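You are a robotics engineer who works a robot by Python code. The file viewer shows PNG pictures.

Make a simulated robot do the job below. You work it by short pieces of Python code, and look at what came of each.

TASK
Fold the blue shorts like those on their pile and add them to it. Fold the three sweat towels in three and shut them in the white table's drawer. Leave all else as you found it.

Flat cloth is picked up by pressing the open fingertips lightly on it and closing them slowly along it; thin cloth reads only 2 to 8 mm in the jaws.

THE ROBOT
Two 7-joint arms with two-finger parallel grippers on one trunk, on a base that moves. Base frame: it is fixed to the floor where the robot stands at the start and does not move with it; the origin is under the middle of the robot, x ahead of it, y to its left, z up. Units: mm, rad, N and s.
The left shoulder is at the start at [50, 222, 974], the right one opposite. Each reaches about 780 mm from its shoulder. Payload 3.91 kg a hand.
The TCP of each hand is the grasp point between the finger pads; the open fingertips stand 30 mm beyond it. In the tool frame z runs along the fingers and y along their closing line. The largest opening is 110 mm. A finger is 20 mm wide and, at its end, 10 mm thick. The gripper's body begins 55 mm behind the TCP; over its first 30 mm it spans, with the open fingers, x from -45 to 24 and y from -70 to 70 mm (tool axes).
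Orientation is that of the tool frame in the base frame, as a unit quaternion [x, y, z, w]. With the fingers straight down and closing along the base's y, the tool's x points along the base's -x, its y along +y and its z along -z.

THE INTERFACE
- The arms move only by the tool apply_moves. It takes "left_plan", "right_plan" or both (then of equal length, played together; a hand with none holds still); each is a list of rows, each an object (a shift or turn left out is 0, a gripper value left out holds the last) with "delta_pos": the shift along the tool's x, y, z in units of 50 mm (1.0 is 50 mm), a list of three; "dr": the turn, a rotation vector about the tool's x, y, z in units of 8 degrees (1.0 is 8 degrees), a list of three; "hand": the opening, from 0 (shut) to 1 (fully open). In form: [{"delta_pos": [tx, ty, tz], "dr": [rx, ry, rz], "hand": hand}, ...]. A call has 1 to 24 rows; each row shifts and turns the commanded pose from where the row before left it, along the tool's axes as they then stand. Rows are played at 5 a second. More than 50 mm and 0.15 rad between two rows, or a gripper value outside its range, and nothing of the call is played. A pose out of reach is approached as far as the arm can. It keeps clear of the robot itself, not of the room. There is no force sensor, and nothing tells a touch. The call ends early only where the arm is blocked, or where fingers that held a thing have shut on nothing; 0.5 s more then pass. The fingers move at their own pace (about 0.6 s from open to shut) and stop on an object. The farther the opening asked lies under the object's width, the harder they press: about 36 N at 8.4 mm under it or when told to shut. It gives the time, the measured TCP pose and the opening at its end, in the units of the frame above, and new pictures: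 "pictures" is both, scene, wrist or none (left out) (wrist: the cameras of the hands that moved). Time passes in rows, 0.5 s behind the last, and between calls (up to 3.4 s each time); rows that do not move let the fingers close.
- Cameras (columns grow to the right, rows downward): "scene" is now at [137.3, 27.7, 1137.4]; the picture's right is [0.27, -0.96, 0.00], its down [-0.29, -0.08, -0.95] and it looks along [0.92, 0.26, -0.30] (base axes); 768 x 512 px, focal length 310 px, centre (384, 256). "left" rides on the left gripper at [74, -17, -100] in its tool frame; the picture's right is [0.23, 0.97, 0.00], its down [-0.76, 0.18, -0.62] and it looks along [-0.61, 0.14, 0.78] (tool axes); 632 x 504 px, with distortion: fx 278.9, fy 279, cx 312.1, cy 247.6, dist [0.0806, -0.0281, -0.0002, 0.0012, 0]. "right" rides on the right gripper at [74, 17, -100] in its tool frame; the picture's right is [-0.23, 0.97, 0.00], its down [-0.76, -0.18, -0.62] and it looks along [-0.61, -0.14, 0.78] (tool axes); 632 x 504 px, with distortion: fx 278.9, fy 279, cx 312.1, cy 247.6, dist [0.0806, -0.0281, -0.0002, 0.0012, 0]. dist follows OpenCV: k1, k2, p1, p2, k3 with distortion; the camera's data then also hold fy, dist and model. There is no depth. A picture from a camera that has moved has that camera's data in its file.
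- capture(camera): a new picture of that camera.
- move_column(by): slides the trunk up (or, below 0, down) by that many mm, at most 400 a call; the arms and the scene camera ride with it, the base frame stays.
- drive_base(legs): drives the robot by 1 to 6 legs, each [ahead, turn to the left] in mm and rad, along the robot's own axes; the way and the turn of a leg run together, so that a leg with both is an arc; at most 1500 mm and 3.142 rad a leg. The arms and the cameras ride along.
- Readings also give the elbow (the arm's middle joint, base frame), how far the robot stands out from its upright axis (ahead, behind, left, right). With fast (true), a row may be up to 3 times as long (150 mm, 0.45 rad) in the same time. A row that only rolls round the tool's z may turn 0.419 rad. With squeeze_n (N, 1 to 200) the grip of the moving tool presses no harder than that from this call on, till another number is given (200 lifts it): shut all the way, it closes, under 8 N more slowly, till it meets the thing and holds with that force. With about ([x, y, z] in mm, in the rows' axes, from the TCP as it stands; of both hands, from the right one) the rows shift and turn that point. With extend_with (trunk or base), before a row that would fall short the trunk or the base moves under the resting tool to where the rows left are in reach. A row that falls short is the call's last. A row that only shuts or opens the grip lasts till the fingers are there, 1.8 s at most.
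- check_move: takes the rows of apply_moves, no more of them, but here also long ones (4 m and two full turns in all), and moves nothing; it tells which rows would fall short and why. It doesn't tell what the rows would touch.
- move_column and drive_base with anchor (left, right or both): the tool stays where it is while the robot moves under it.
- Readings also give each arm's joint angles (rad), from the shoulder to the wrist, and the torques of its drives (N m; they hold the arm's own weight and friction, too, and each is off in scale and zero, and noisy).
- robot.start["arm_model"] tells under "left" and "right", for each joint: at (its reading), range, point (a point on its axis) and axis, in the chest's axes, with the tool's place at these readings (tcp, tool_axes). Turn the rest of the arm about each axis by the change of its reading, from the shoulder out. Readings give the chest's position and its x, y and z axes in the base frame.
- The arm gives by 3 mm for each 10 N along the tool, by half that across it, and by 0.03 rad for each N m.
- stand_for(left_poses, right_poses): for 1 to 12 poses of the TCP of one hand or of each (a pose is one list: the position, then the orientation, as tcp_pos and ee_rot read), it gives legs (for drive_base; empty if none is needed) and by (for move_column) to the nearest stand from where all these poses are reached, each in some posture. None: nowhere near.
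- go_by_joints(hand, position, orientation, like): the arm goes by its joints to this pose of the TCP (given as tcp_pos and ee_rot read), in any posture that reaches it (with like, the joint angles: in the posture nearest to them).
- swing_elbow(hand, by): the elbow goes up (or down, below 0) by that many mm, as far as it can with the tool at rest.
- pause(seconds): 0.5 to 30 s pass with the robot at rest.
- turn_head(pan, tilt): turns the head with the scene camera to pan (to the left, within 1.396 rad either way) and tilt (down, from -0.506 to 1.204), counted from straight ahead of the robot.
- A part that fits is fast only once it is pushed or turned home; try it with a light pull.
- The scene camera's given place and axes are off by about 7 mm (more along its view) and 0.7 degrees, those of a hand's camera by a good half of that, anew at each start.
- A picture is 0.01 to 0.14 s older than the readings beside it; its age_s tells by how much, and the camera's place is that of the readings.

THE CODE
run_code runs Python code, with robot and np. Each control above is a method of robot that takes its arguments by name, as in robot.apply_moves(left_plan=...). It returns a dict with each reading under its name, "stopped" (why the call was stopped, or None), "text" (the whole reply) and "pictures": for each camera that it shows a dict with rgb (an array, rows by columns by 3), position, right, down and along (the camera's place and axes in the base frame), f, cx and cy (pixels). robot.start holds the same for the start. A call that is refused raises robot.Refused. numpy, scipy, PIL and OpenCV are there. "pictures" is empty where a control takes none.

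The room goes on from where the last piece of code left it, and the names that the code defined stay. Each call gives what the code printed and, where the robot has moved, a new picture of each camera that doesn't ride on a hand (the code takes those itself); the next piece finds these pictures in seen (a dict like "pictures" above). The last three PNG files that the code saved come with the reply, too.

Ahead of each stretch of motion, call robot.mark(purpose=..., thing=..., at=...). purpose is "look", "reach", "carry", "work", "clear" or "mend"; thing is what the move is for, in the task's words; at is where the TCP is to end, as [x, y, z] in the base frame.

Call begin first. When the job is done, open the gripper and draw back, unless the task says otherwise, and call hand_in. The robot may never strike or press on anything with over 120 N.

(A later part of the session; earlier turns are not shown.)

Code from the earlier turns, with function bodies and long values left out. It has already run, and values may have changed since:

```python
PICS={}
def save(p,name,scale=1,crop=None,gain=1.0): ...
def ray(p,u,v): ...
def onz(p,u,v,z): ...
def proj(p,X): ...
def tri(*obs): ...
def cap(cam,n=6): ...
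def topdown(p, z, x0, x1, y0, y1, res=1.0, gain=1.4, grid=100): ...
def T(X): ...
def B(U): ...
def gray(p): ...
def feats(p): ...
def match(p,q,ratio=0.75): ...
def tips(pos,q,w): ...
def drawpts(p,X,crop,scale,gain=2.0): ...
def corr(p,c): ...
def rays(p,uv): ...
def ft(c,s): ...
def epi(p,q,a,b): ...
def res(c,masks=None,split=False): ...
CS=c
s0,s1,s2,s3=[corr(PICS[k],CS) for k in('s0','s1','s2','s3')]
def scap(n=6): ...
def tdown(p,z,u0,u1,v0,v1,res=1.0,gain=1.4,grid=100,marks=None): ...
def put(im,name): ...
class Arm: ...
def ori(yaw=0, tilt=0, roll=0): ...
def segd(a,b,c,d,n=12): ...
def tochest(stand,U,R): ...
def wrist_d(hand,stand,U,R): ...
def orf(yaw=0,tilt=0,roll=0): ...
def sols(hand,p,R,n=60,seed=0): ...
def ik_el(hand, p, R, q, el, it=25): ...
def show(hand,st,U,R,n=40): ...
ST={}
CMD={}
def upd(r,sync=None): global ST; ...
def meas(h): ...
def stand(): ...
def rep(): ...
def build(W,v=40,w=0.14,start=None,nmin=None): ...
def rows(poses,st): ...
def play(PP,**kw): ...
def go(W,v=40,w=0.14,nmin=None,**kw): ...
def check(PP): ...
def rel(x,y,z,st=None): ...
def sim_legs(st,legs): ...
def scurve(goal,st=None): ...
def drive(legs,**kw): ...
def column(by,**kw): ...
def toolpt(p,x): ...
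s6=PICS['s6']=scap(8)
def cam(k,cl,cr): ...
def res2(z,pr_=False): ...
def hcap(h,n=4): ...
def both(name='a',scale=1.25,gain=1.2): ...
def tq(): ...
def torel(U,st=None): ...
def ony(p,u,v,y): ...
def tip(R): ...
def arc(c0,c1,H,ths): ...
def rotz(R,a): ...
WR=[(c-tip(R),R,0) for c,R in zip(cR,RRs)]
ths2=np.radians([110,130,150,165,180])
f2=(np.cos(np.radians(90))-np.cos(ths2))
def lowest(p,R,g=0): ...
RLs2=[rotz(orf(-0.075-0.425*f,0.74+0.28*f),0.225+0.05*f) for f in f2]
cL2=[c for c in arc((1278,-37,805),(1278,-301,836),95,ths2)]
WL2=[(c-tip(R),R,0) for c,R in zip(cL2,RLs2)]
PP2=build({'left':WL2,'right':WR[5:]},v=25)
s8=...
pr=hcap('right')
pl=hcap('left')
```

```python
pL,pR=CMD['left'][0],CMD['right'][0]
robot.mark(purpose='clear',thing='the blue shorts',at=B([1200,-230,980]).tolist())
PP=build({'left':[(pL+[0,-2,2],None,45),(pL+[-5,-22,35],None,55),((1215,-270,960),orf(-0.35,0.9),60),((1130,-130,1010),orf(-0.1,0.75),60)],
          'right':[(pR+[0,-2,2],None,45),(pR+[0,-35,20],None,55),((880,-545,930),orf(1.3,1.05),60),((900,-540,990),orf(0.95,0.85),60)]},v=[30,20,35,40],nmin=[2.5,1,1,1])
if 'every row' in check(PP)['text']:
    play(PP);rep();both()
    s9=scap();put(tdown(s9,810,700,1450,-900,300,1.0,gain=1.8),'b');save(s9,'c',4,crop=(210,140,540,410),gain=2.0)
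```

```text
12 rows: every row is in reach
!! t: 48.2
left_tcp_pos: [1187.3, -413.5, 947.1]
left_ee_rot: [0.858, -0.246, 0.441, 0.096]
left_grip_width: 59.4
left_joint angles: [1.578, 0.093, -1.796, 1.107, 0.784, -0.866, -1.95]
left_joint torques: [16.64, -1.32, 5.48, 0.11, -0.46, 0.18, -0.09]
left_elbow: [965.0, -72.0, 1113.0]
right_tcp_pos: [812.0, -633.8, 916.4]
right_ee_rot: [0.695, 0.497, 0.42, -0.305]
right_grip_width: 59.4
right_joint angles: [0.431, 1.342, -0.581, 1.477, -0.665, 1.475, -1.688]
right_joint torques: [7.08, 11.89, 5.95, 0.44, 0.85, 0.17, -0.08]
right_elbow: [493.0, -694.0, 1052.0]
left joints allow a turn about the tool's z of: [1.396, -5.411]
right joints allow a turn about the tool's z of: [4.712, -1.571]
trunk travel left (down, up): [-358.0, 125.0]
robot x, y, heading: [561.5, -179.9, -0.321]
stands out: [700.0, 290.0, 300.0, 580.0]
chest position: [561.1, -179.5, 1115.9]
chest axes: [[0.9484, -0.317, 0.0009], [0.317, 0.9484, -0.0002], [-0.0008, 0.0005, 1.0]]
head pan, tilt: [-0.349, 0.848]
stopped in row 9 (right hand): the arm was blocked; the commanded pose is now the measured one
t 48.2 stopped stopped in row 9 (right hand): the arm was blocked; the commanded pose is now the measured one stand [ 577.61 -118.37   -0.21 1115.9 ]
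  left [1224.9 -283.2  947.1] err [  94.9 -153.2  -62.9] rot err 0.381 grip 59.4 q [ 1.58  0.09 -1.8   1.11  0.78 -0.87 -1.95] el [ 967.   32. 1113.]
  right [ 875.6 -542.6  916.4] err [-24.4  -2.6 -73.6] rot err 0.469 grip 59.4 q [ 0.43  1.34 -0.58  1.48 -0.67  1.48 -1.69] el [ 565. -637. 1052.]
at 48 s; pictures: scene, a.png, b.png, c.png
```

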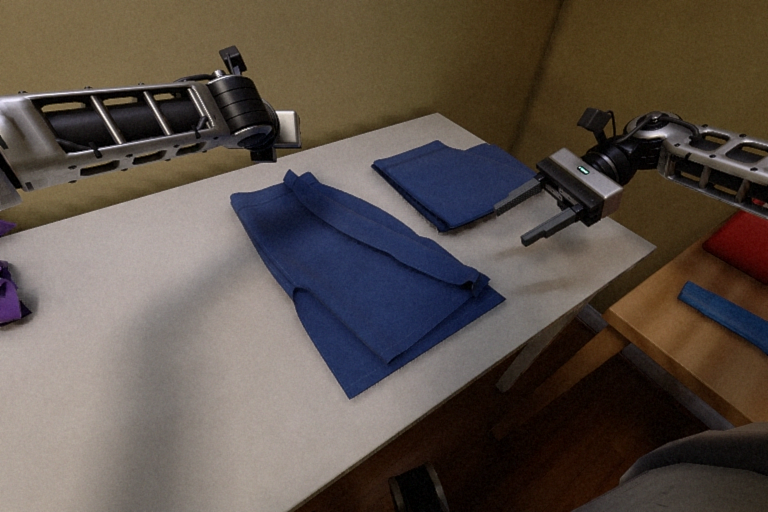

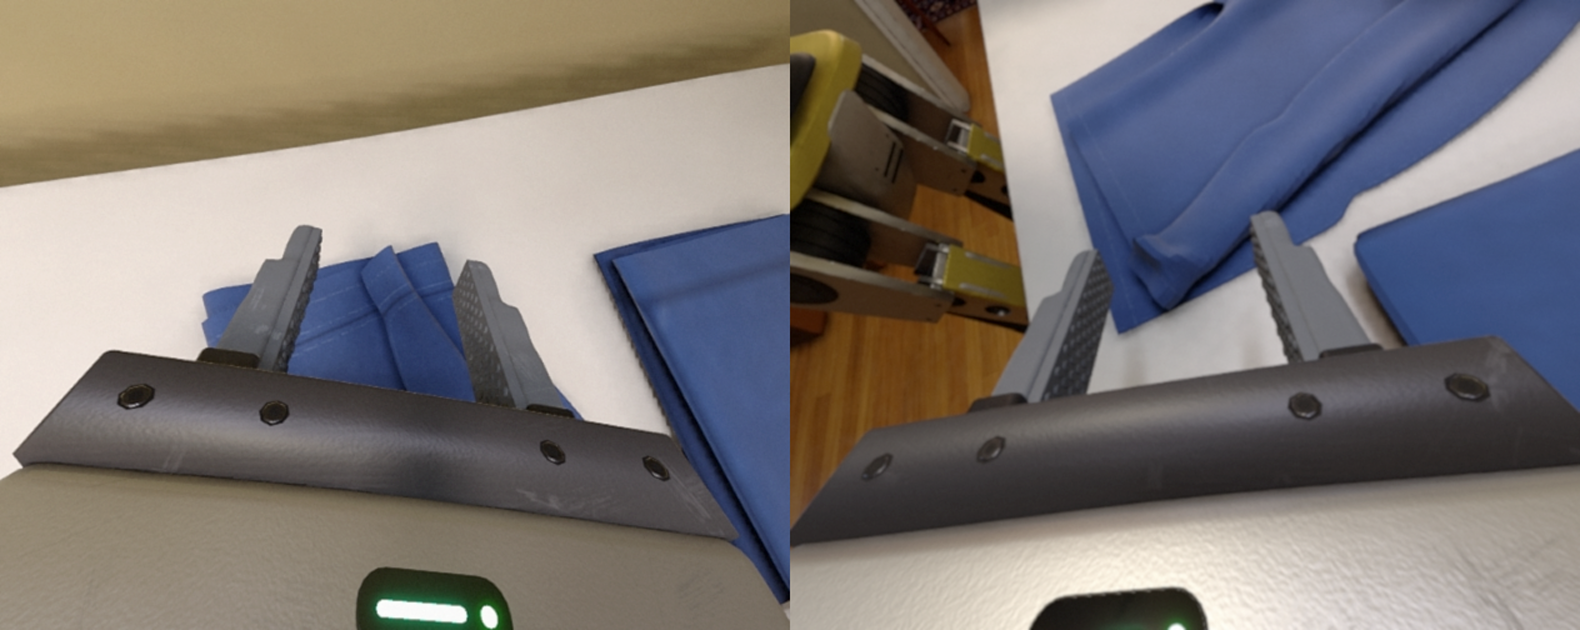

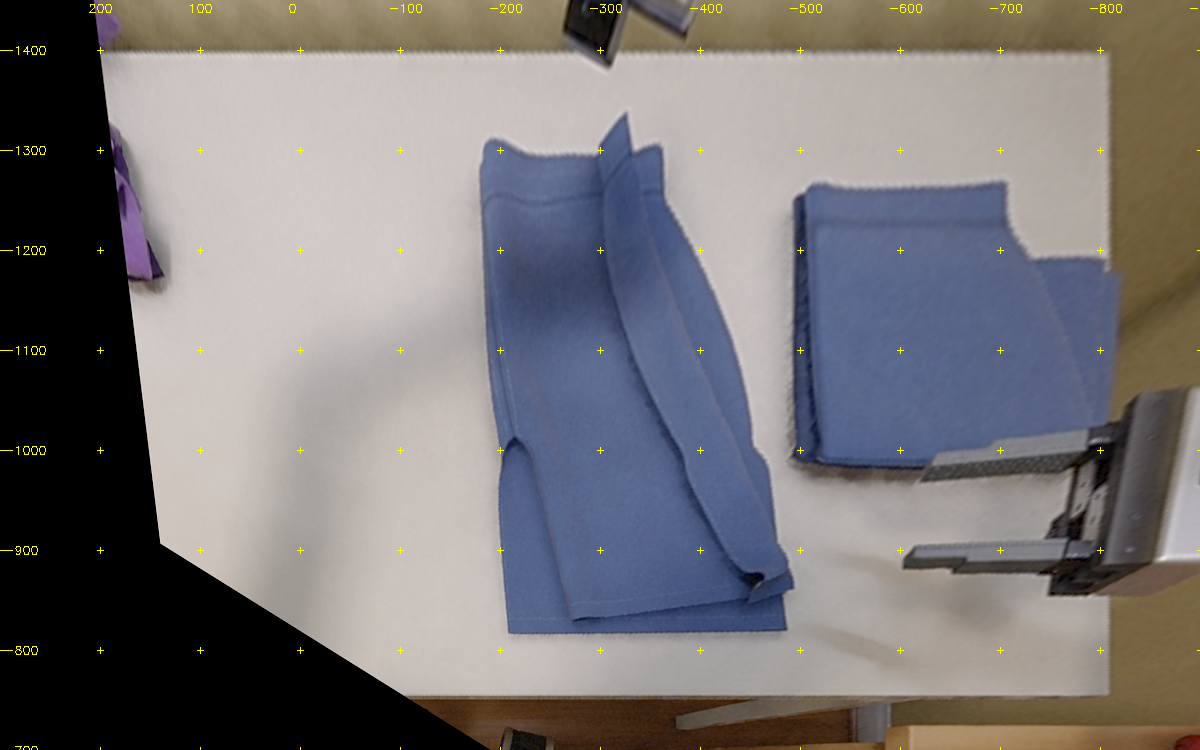

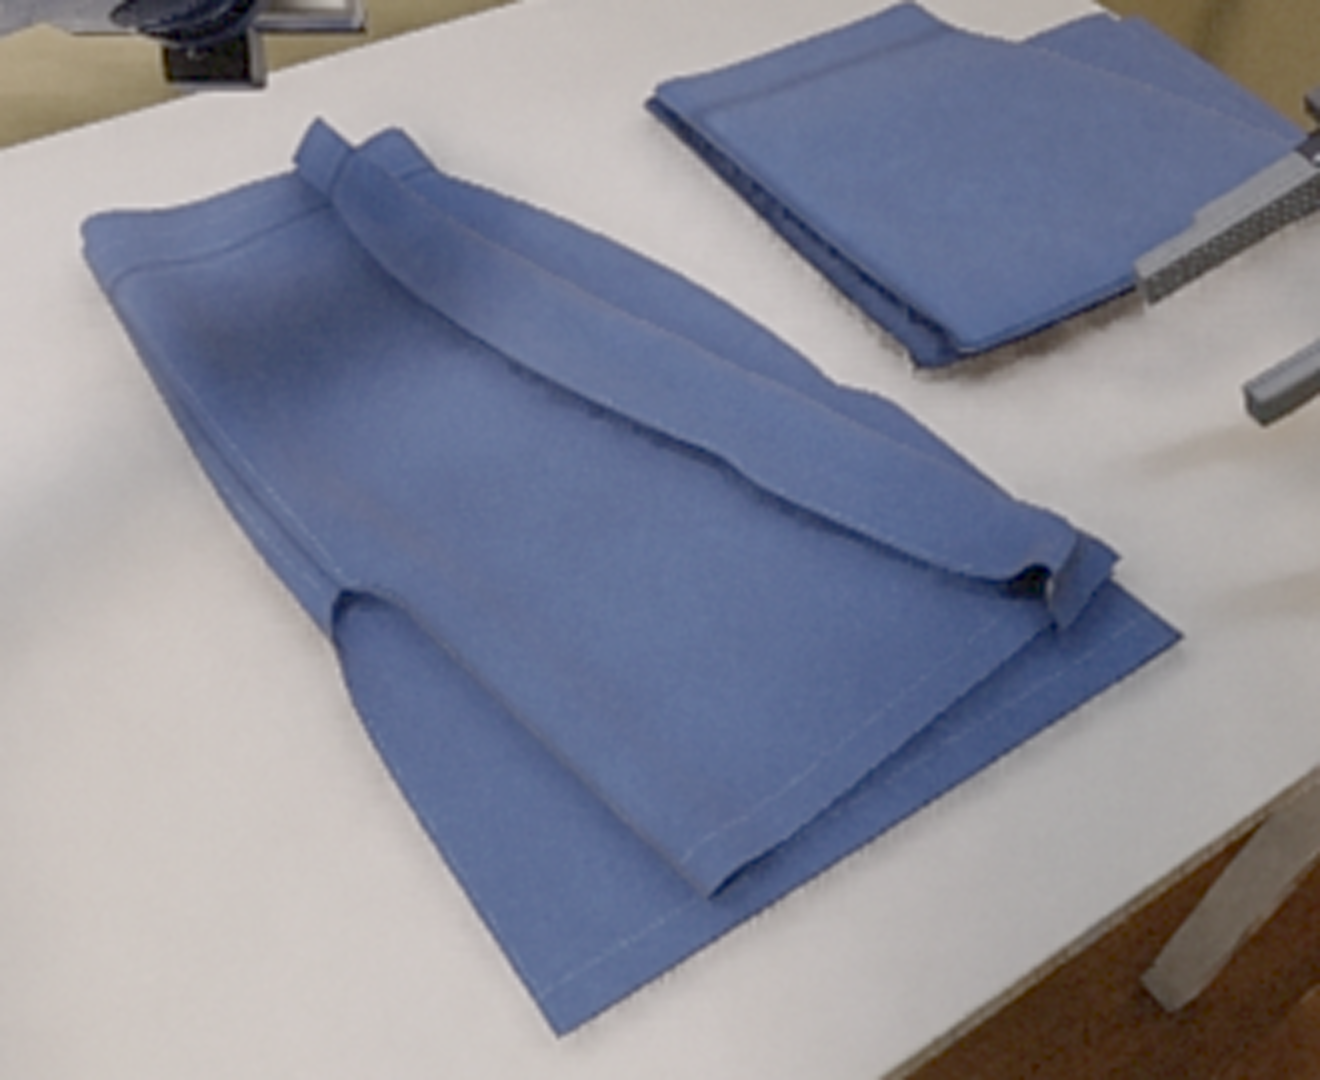

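```python
upd(ST,['left','right'])
CMD['left'][2]=CMD['right'][2]=60.
pl=PICS['l9']=hcap('left');PICS['s9']=s9
def px(x,y,crop,sc): return crop[0]+(x+.5)/sc-.5,crop[1]+(y+.5)/sc-.5
c9=(210,140)
def T3(*o):
    X,e=tri(*o);return T(X).round(1),np.round(e,1)
c6=(440,140)
print('top waist L',T3((s9,*px(662,82,c9,4)),(s6,*px(72,146,c6,5)),(s2,*px(116,117,(460,205),6))))
print('top waist R',T3((s9,*px(912,3,c9,4)),(s6,*px(418,78,c6,5)),(s2,*px(378,107,(460,205),6))))
print('low waist L',T3((s9,*px(645,103,c9,4)),(s6,*px(50,168,c6,5)),(s2,*px(102,133,(460,205),6))))
print('hem R top',T3((s9,*px(1140,20,c9,4)),(s6,*px(742,140,c6,5)),(s2,*px(606,162,(460,205),6))))
print('fold L top',T3((s9,*px(958,350,c9,4)),(s2,*px(290,320,(460,205),6))))
print('fold L low',T3((s9,*px(918,366,c9,4)),(s2,*px(257,335,(460,205),6))))
print('fold R top',T3((s6,*px(1032,387,c6,5)),(s2,*px(752,303,(460,205),6))))
print('tab top',T3((s9,*px(318,118,c9,4)),(pl,390/1.25,246/1.25)))
print('bottom corner',T3((s9,*px(400,128,c9,4)),(pl,437/1.25,242/1.25)))
print('fold corner',T3((s9,*px(86,217,c9,4)),(pl,205/1.25,293/1.25)))
save(pl,'a',4,crop=(140,160,400,320),gain=1.3)
save(pl,'b',4,crop=(440,150,632,504),gain=1.5)
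```

```text
top waist L (array([1253.9, -506.6,  818.4]), array([1.4, 1.2, 0.3]))
top waist R (array([1248.3, -688.7,  822.4]), array([1. , 0.8, 0.4]))
low waist L (array([1262.2, -501.6,  802.2]), array([1. , 0.8, 0.7]))
hem R top (array([1155.7, -797.1,  824. ]), array([0.9, 0.8, 0.1]))
fold L top (array([ 983.8, -506.6,  822.8]), array([0.7, 0.7]))
fold L low (array([ 998.9, -498.4,  803.9]), array([0.6, 0.6]))
fold R top (array([ 981.9, -779.8,  824.3]), array([1., 1.]))
tab top (array([1293.3, -317. ,  837.6]), array([1.5, 1.5]))
bottom corner (array([1297.6, -361.5,  813.9]), array([1.2, 1.2]))
fold corner (array([1295.8, -188.6,  819.9]), array([0.6, 0.6]))
at 48 s; pictures: a.png, b.png
```

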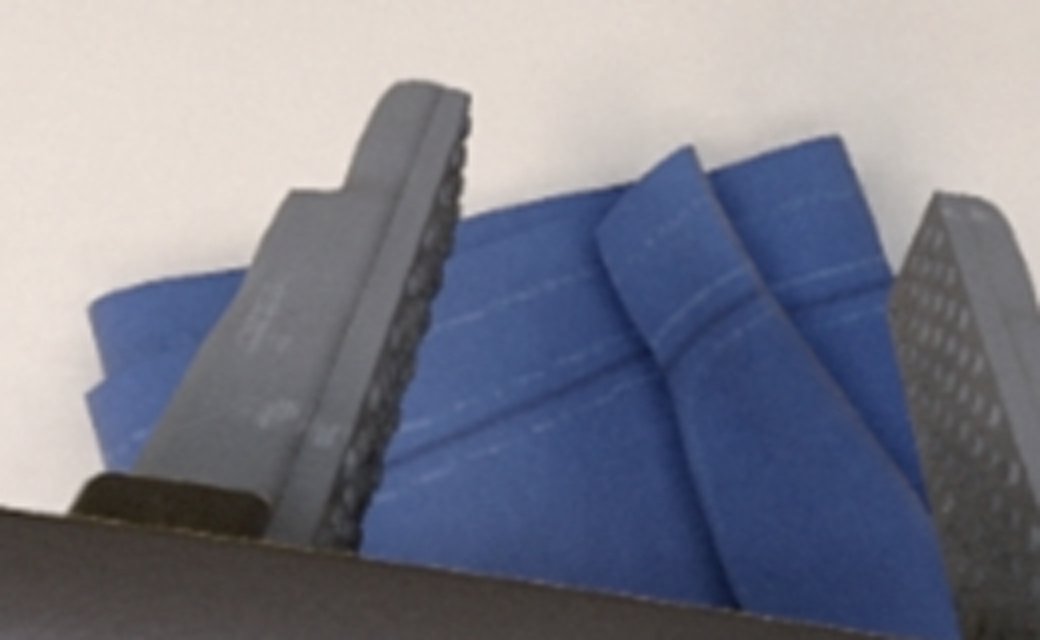

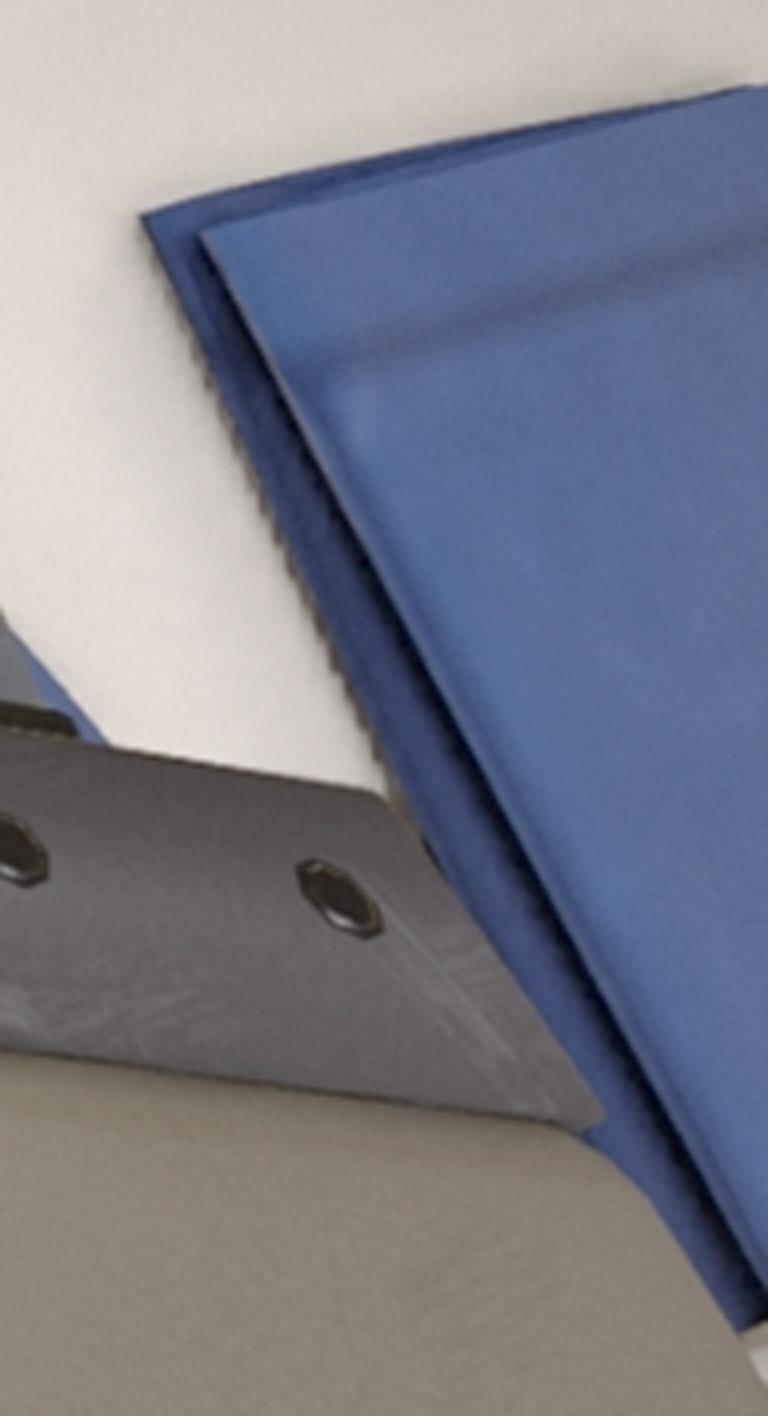

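```python
s1c,s3c=corr(PICS['s1'],CS),corr(PICS['s3'],CS)
print('case corner',T3((s9,703,246),(s3c,742,64)))
for z in (790,850): print(z,T(onz(s9,703,246,z)),T(onz(s9,768,283,z)),T(onz(s9,740,212,z)))
o,d=ray(s1c,750,77);print('lid top ray',[T(o+d*t).round().tolist() for t in (800,1000,1200,1400)])
o,d=ray(s1c,697,178);print('lid edge ray',[T(o+d*t).round().tolist() for t in (800,1000,1200,1400)])
st=stand();goal=np.array([598,-360,-0.25])
BODY=np.array([[185,160],[185,-160],[110,220],[110,-220],[-110,220],[-110,-220],[-290,160],[-290,-160]])
def foot(tr): 
    c,s=np.cos(tr[:,2])[:,None],np.sin(tr[:,2])[:,None]
    return np.stack([tr[:,:1]+c*BODY[:,0]-s*BODY[:,1],tr[:,1:2]+s*BODY[:,0]+c*BODY[:,1]],-1)
for back,t1 in [(-200,-0.3),(-250,-0.3),(-250,-0.5),(-300,-0.4),(-300,-0.6)]:
    a=sim_legs(st,[[back,t1]])[-1];l=[[back,t1]]+scurve(goal,a);tr=sim_legs(st,l);F=foot(tr)
    print(np.round(l,2).tolist(),'min heading %.2f'%tr[:,2].min(),'min v',F[...,1].min().round(),'drawer dist',np.linalg.norm(tr[:,:2]-[760,-11],axis=1).min().round(),'max v',F[...,1].max().round(),'min u',F[...,0].min().round())
```

```text
case corner (array([ 711.7, -901.1,  799.2]), array([0.2, 0.2]))
790 [ 712.14 -917.36  790.  ] [ 609.27 -916.73  790.  ] [  718.93 -1097.99   790.  ]
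850 [ 709.52 -813.53  850.  ] [ 621.06 -812.98  850.  ] [ 715.36 -968.85  850.  ]
lid top ray [[478.0, -759.0, 1164.0], [562.0, -940.0, 1175.0], [645.0, -1121.0, 1187.0], [729.0, -1303.0, 1198.0]]
lid edge ray [[483.0, -749.0, 1007.0], [568.0, -928.0, 979.0], [653.0, -1107.0, 952.0], [737.0, -1286.0, 924.0]]
[[-200.0, -0.3], [199.71, -1.08], [199.71, 1.34]] min heading -1.59 min v -601.0 drawer dist 212.0 max v 242.0 min u 60.0
[[-250.0, -0.3], [218.84, -0.94], [218.84, 1.2]] min heading -1.45 min v -600.0 drawer dist 212.0 max v 255.0 min u 14.0
[[-250.0, -0.5], [224.15, -0.74], [224.15, 1.2]] min heading -1.45 min v -600.0 drawer dist 212.0 max v 303.0 min u 32.0
[[-300.0, -0.4], [242.24, -0.73], [242.24, 1.09]] min heading -1.34 min v -600.0 drawer dist 212.0 max v 299.0 min u -25.0
[[-300.0, -0.6], [248.24, -0.55], [248.24, 1.11]] min heading -1.36 min v -600.0 drawer dist 212.0 max v 347.0 min u 5.0
at 48 s; pictures: none, as the robot has not moved
```

```python
h0=stand()[2]
PP=build({'left':[(rel(500,130,980),orf(h0,0.8),0)],'right':[(rel(360,-260,975),orf(h0+np.pi/2+0.2,0.25),60)]},v=30,w=0.1)
if 'every row' in check(PP)['text']:
    robot.mark(purpose='mend',thing='the blue shorts',at=B([1110,-360,980]).tolist())
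    if play(PP):
        rep()
        st=stand();goal=np.array([592,-340,-0.3]);a=sim_legs(st,[[-250,-0.3]])[-1];l=[[-250,-0.3]]+scurve(goal,a);print(l)
        r=drive(l)
```

```text
9 rows: every row is in reach
t 50.5 stopped None stand [ 577.71 -118.35   -0.21 1115.8 ]
  left [1093.5  -97.6  980.8] err [-0.3 -0.5  0.8] rot err 0.006 grip 0.0 q [ 1.75  0.72 -1.78  2.09  0.84 -1.31 -1.62] el [ 941.  217. 1153.]
  right [ 875.1 -449.1  974.9] err [ 0.6 -0.5 -0.1] rot err 0.005 grip 59.4 q [ 0.96  1.13 -0.69  2.07 -1.44  1.81 -0.9 ] el [ 644. -629. 1049.]
[[-250, -0.3], [206.82129607129278, -0.8753536159535612], [206.82129607129278, 1.0884193738705474]]
t 57.7 stopped None stand [ 590.82 -347.98   -0.33 1115.6 ]
  left [1106.6 -384.8  980.6] err [0. 0. 0.] rot err 0.000 grip 0.0 q [ 1.75  0.72 -1.78  2.09  0.84 -1.31 -1.62] el [ 990.  -55. 1153.]
  right [ 849.  -709.5  974.8] err [0. 0. 0.] rot err 0.000 grip 59.4 q [ 0.96  1.13 -0.68  2.07 -1.44  1.81 -0.9 ] el [ 597. -862. 1049.]
at 58 s; pictures: scene
```

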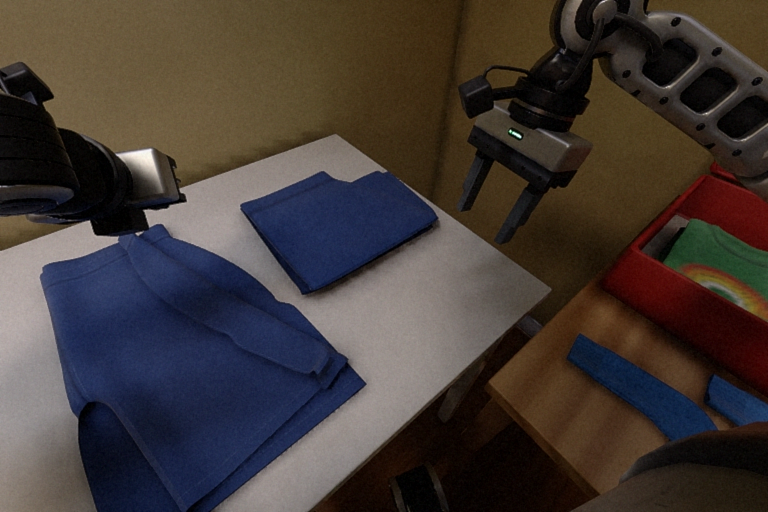

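```python
robot.mark(purpose='mend',thing='the blue shorts',at=B([1262,-280,880]).tolist())
upd(robot.turn_head(pan=0.1,tilt=0.85))
RP=orf(-0.2,0.75)
go({'left':[((1255,-275,885),RP,0)]},v=35);rep()
s10=PICS['s10']=scap();save(s10,'a',3,crop=(150,130,620,512),gain=1.8)
put(tdown(s10,810,750,1400,-850,-100,0.7,gain=1.8),'b')
pl=hcap('left');save(pl,'c',2,gain=1.3)
```

```text
t 60.7 stopped None stand [ 590.93 -348.07   -0.33 1115.6 ]
  left [1255.3 -275.   884.8] err [ 0.3  0.  -0.2] rot err 0.005 grip 0.0 q [ 1.56  0.86 -1.85  1.59  0.82 -0.88 -1.92] el [ 977.  -18. 1107.]
  right [ 849.  -709.7  974.8] err [ 0.  -0.2  0. ] rot err 0.000 grip 59.4 q [ 0.96  1.13 -0.68  2.07 -1.44  1.81 -0.9 ] el [ 597. -862. 1049.]
at 61 s; pictures: scene, a.png, b.png, c.png
```

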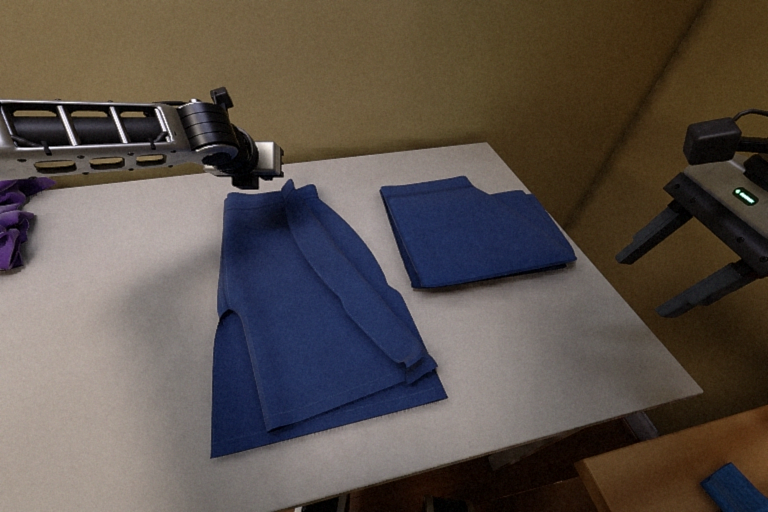

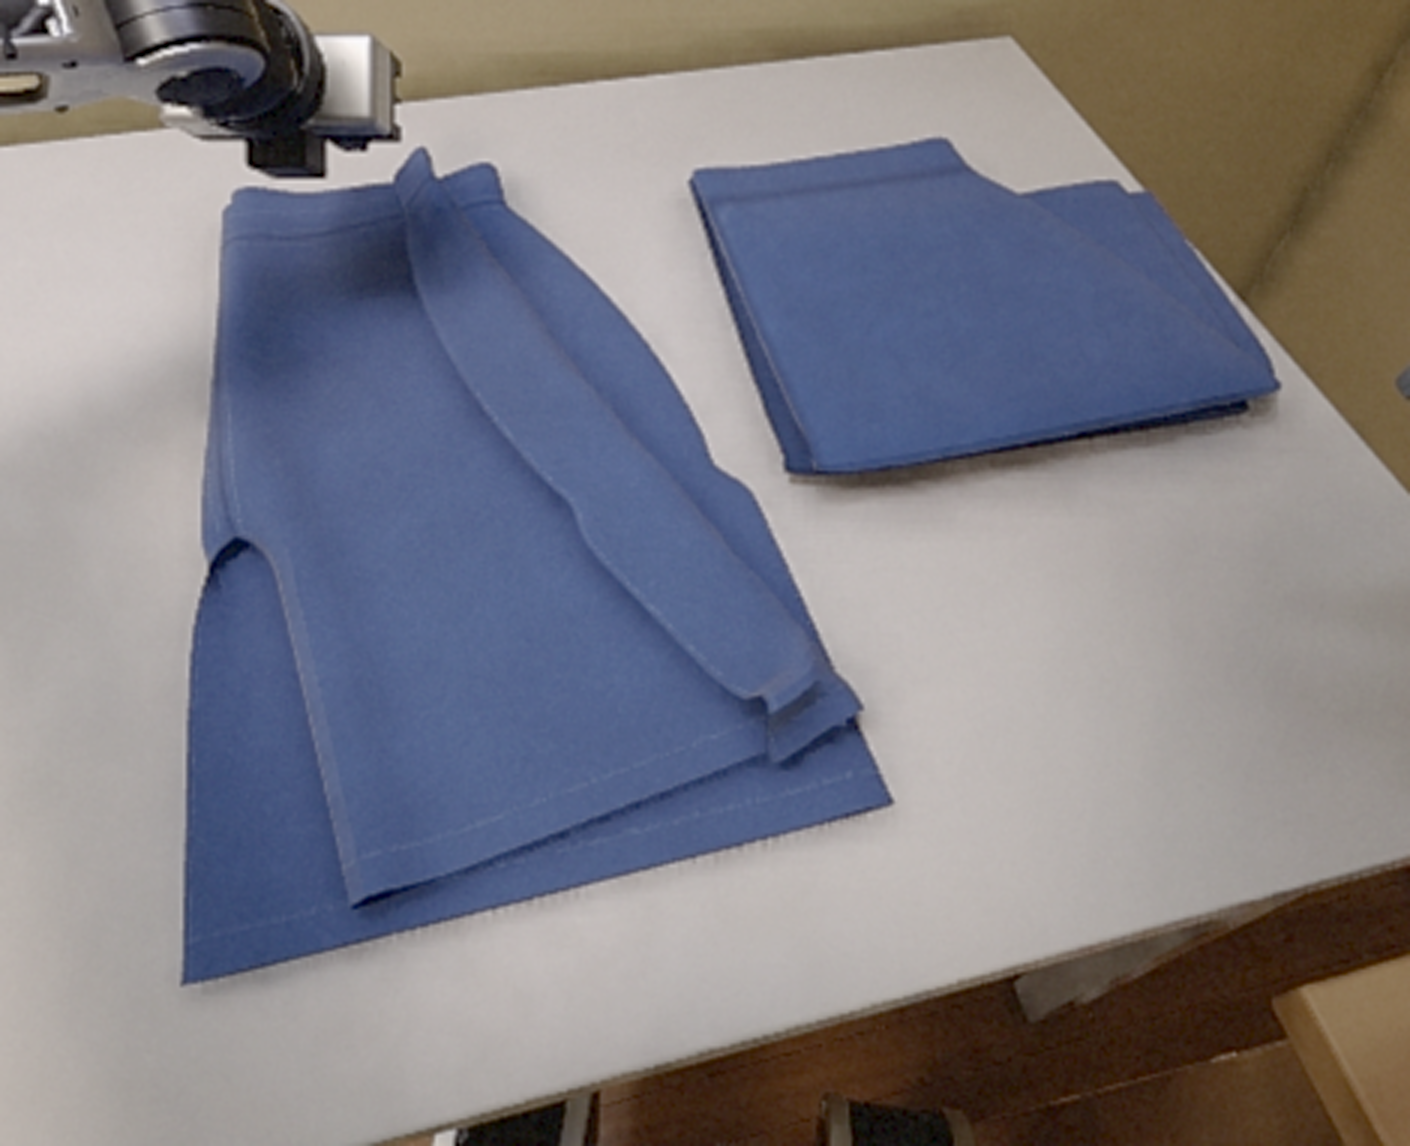

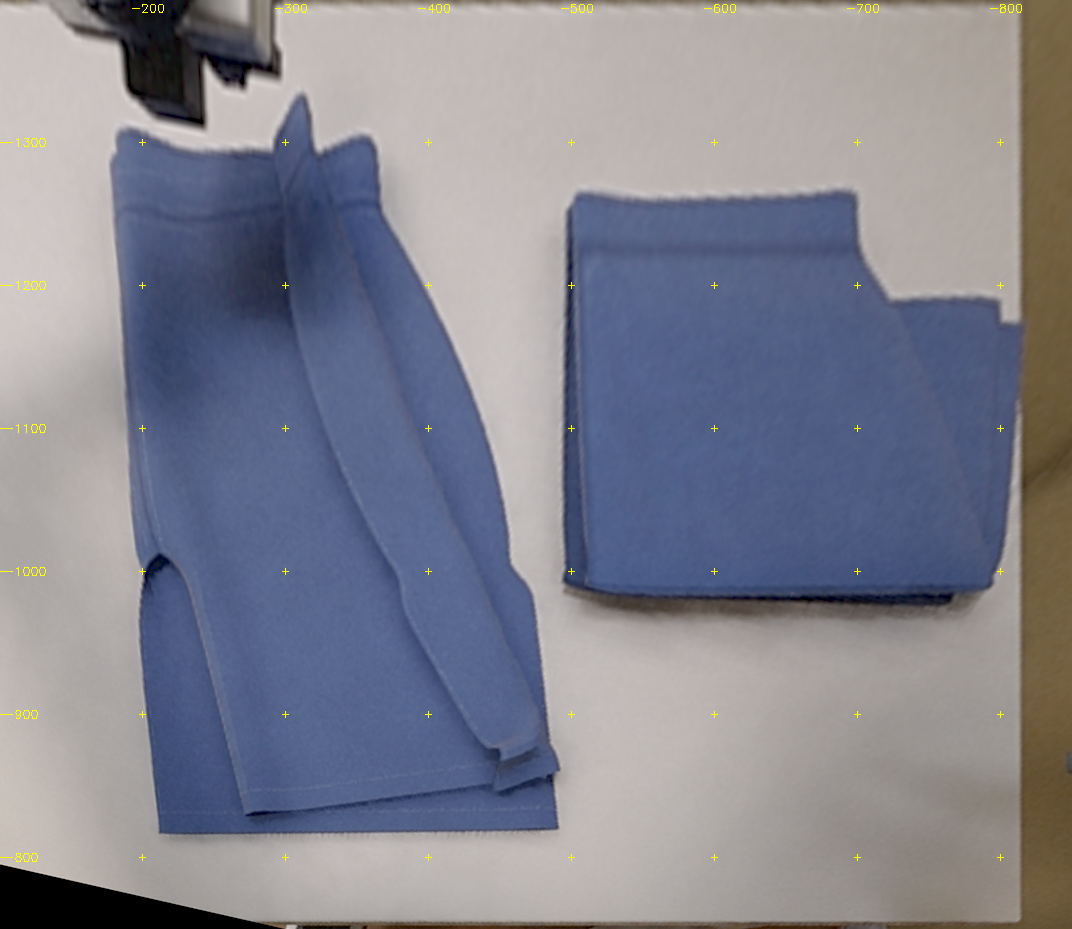

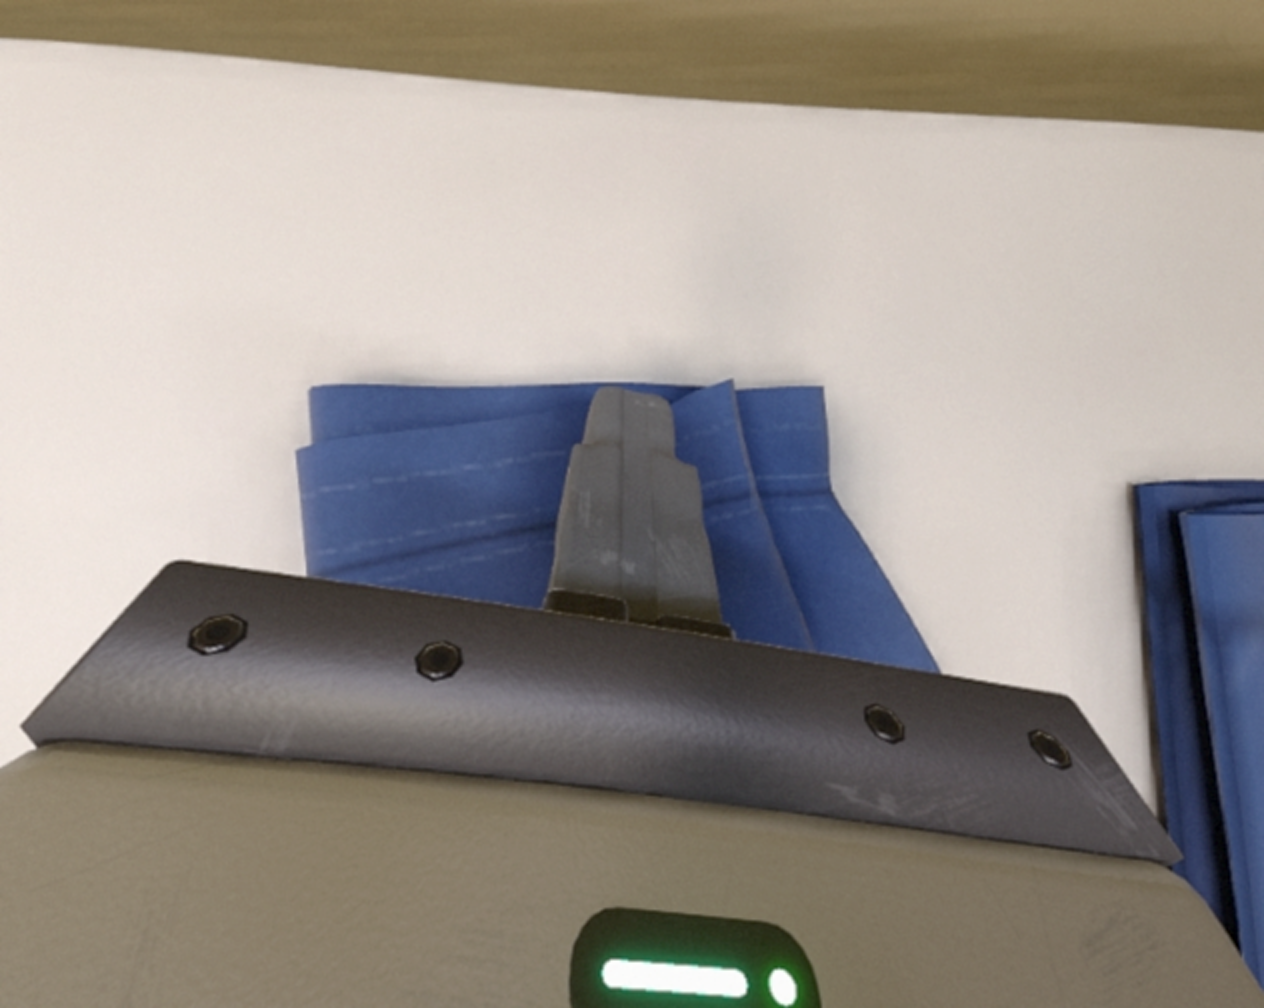

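```python
def low(R): # lowest fingertip edge relative to the TCP
    a=R@np.array([10,0,30.]);b=R@np.array([-10,0,30.])
    if abs(a[2]-b[2])<1: return (a+b)/2
    return a if a[2]<b[2] else b
def at(c,R,g=None): return (np.array(c,float)-low(R),R,g)
Ra,Rb,Rc=orf(-0.25,0.65),orf(-0.3,0.5),orf(-0.3,0.3)
PP=build({'left':[at((1272,-276,835),Ra),at((1272,-285,814),Ra),at((1268,-335,814),Ra),at((1245,-362,813),Rb),at((1190,-380,813),Rc)]},v=[25,15,15,15,15])
if 'every row' in check(PP)['text']:
    robot.mark(purpose='mend',thing='the blue shorts',at=B([1190,-380,843]).tolist())
    play(PP);rep()
    s=scap();save(s,'a',3,crop=(150,130,620,512),gain=1.8);pl=hcap('left');save(pl,'c',1.5,gain=1.3)
```

```text
12 rows: every row is in reach
t 63.5 stopped None stand [ 590.93 -348.07   -0.33 1115.5 ]
  left [1191.  -380.3  844.8] err [ 0.3 -0.1  0.2] rot err 0.001 grip 0.0 q [ 1.55  0.51 -1.85  1.33  1.37 -1.1  -2.2 ] el [1007. -119. 1105.]
  right [ 849.2 -709.6  974.8] err [ 0.2 -0.1  0. ] rot err 0.000 grip 59.4 q [ 0.96  1.13 -0.68  2.07 -1.44  1.81 -0.9 ] el [ 597. -862. 1049.]
at 63 s; pictures: scene, a.png, c.png
```

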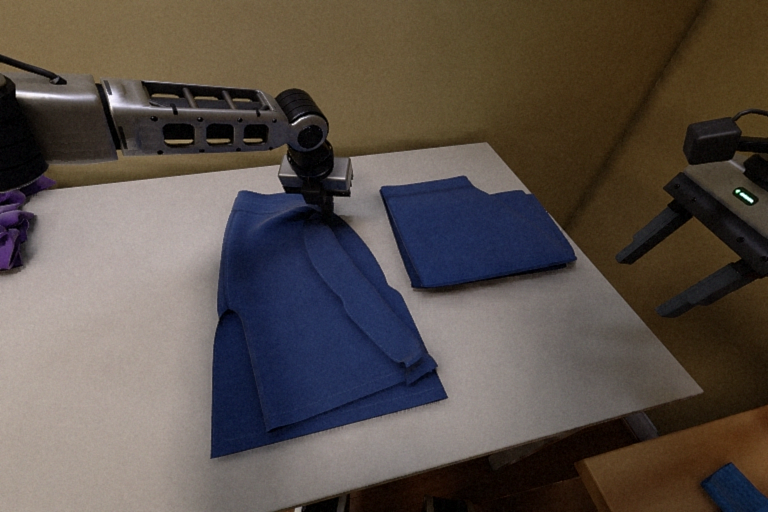

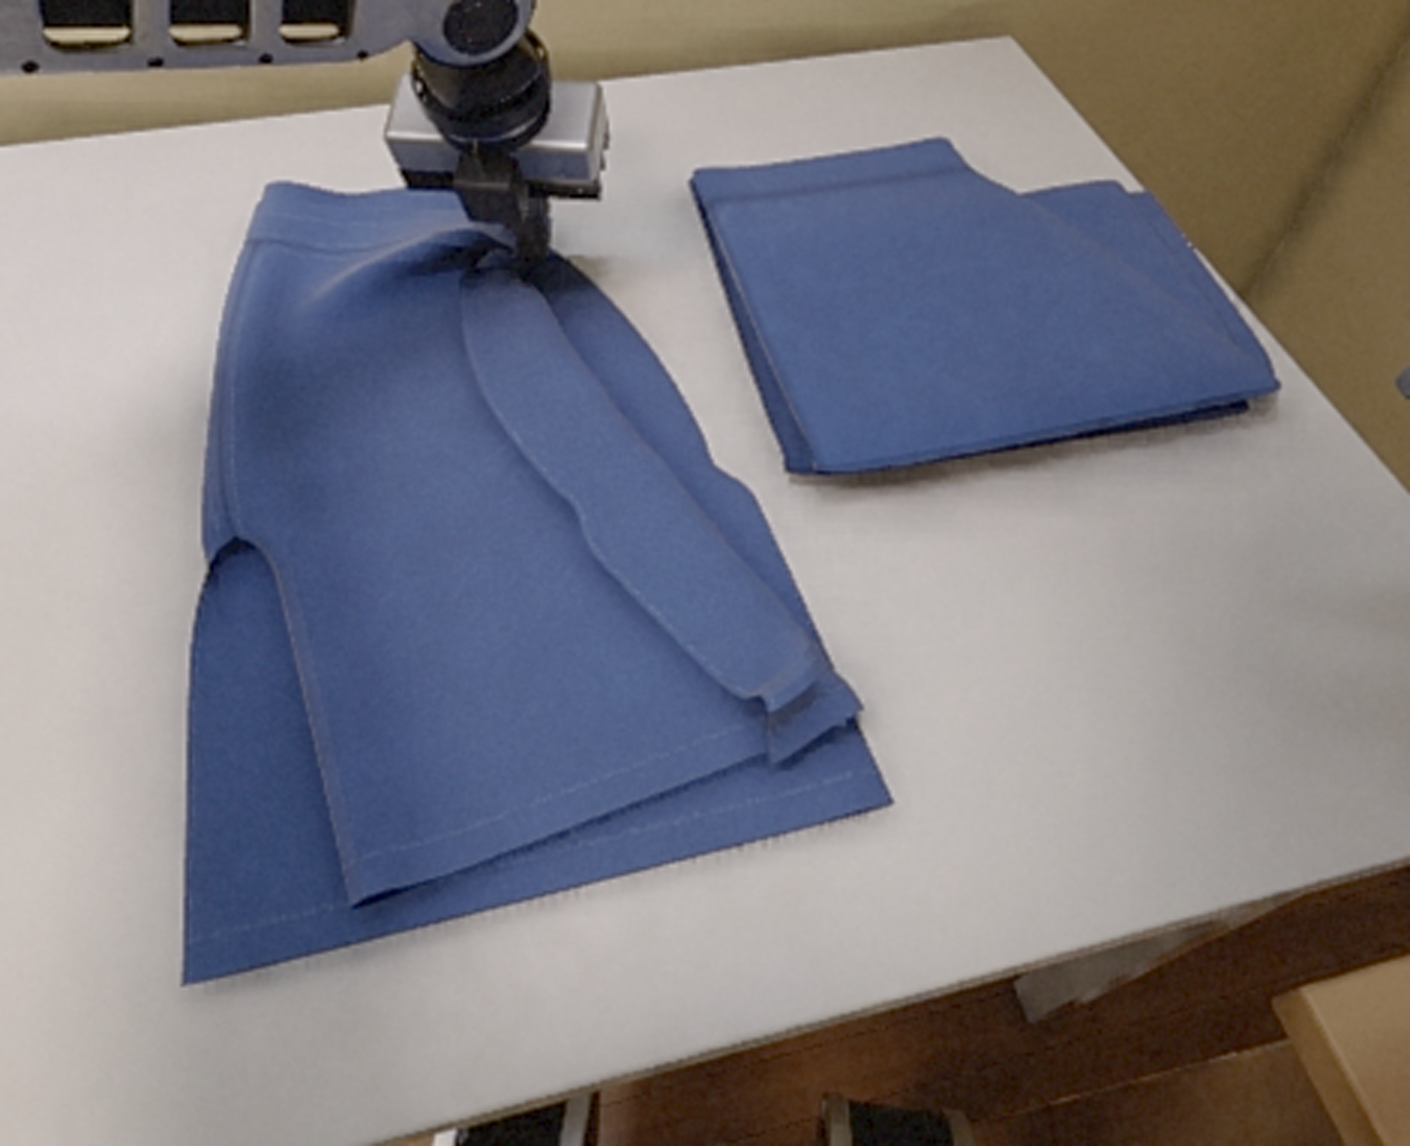

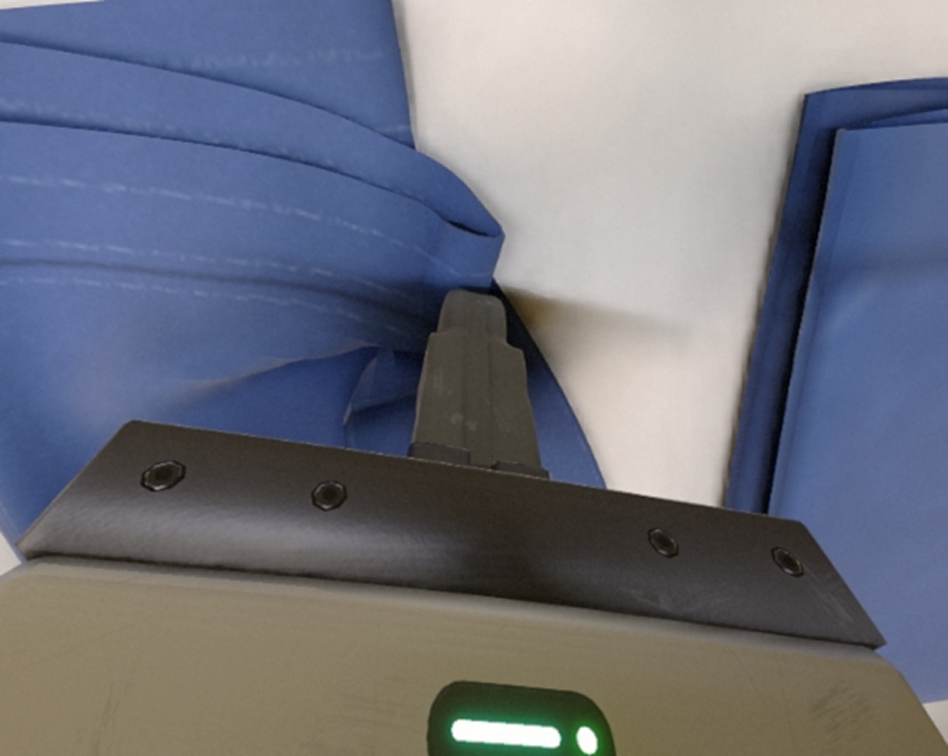

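```python
robot.mark(purpose='mend',thing='the blue shorts',at=B([1215,-375,895]).tolist())
go({'left':[((1193,-380,865),None,0),((1210,-372,900),orf(-0.3,0.5),40)]},v=[15,25]);rep()
s=PICS['s11']=scap();save(s,'a',5,crop=(200,140,420,300),gain=1.8);pl=PICS['l11']=hcap('left');save(pl,'c',2,gain=1.3)
put(tdown(pl,812,1100,1350,-500,-150,0.35,gain=1.3,grid=50),'b')
```

```text
t 64.6 stopped None stand [ 590.93 -348.07   -0.33 1115.4 ]
  left [1210.2 -371.9  900.5] err [0.2 0.1 0.5] rot err 0.004 grip 40.5 q [ 1.64  0.61 -1.83  1.49  1.2  -1.07 -2.09] el [1001.  -90. 1128.]
  right [ 849.2 -709.6  974.8] err [ 0.2 -0.1  0. ] rot err 0.000 grip 59.4 q [ 0.96  1.13 -0.68  2.07 -1.44  1.81 -0.9 ] el [ 597. -862. 1049.]
at 65 s; pictures: scene, a.png, c.png, b.png
```

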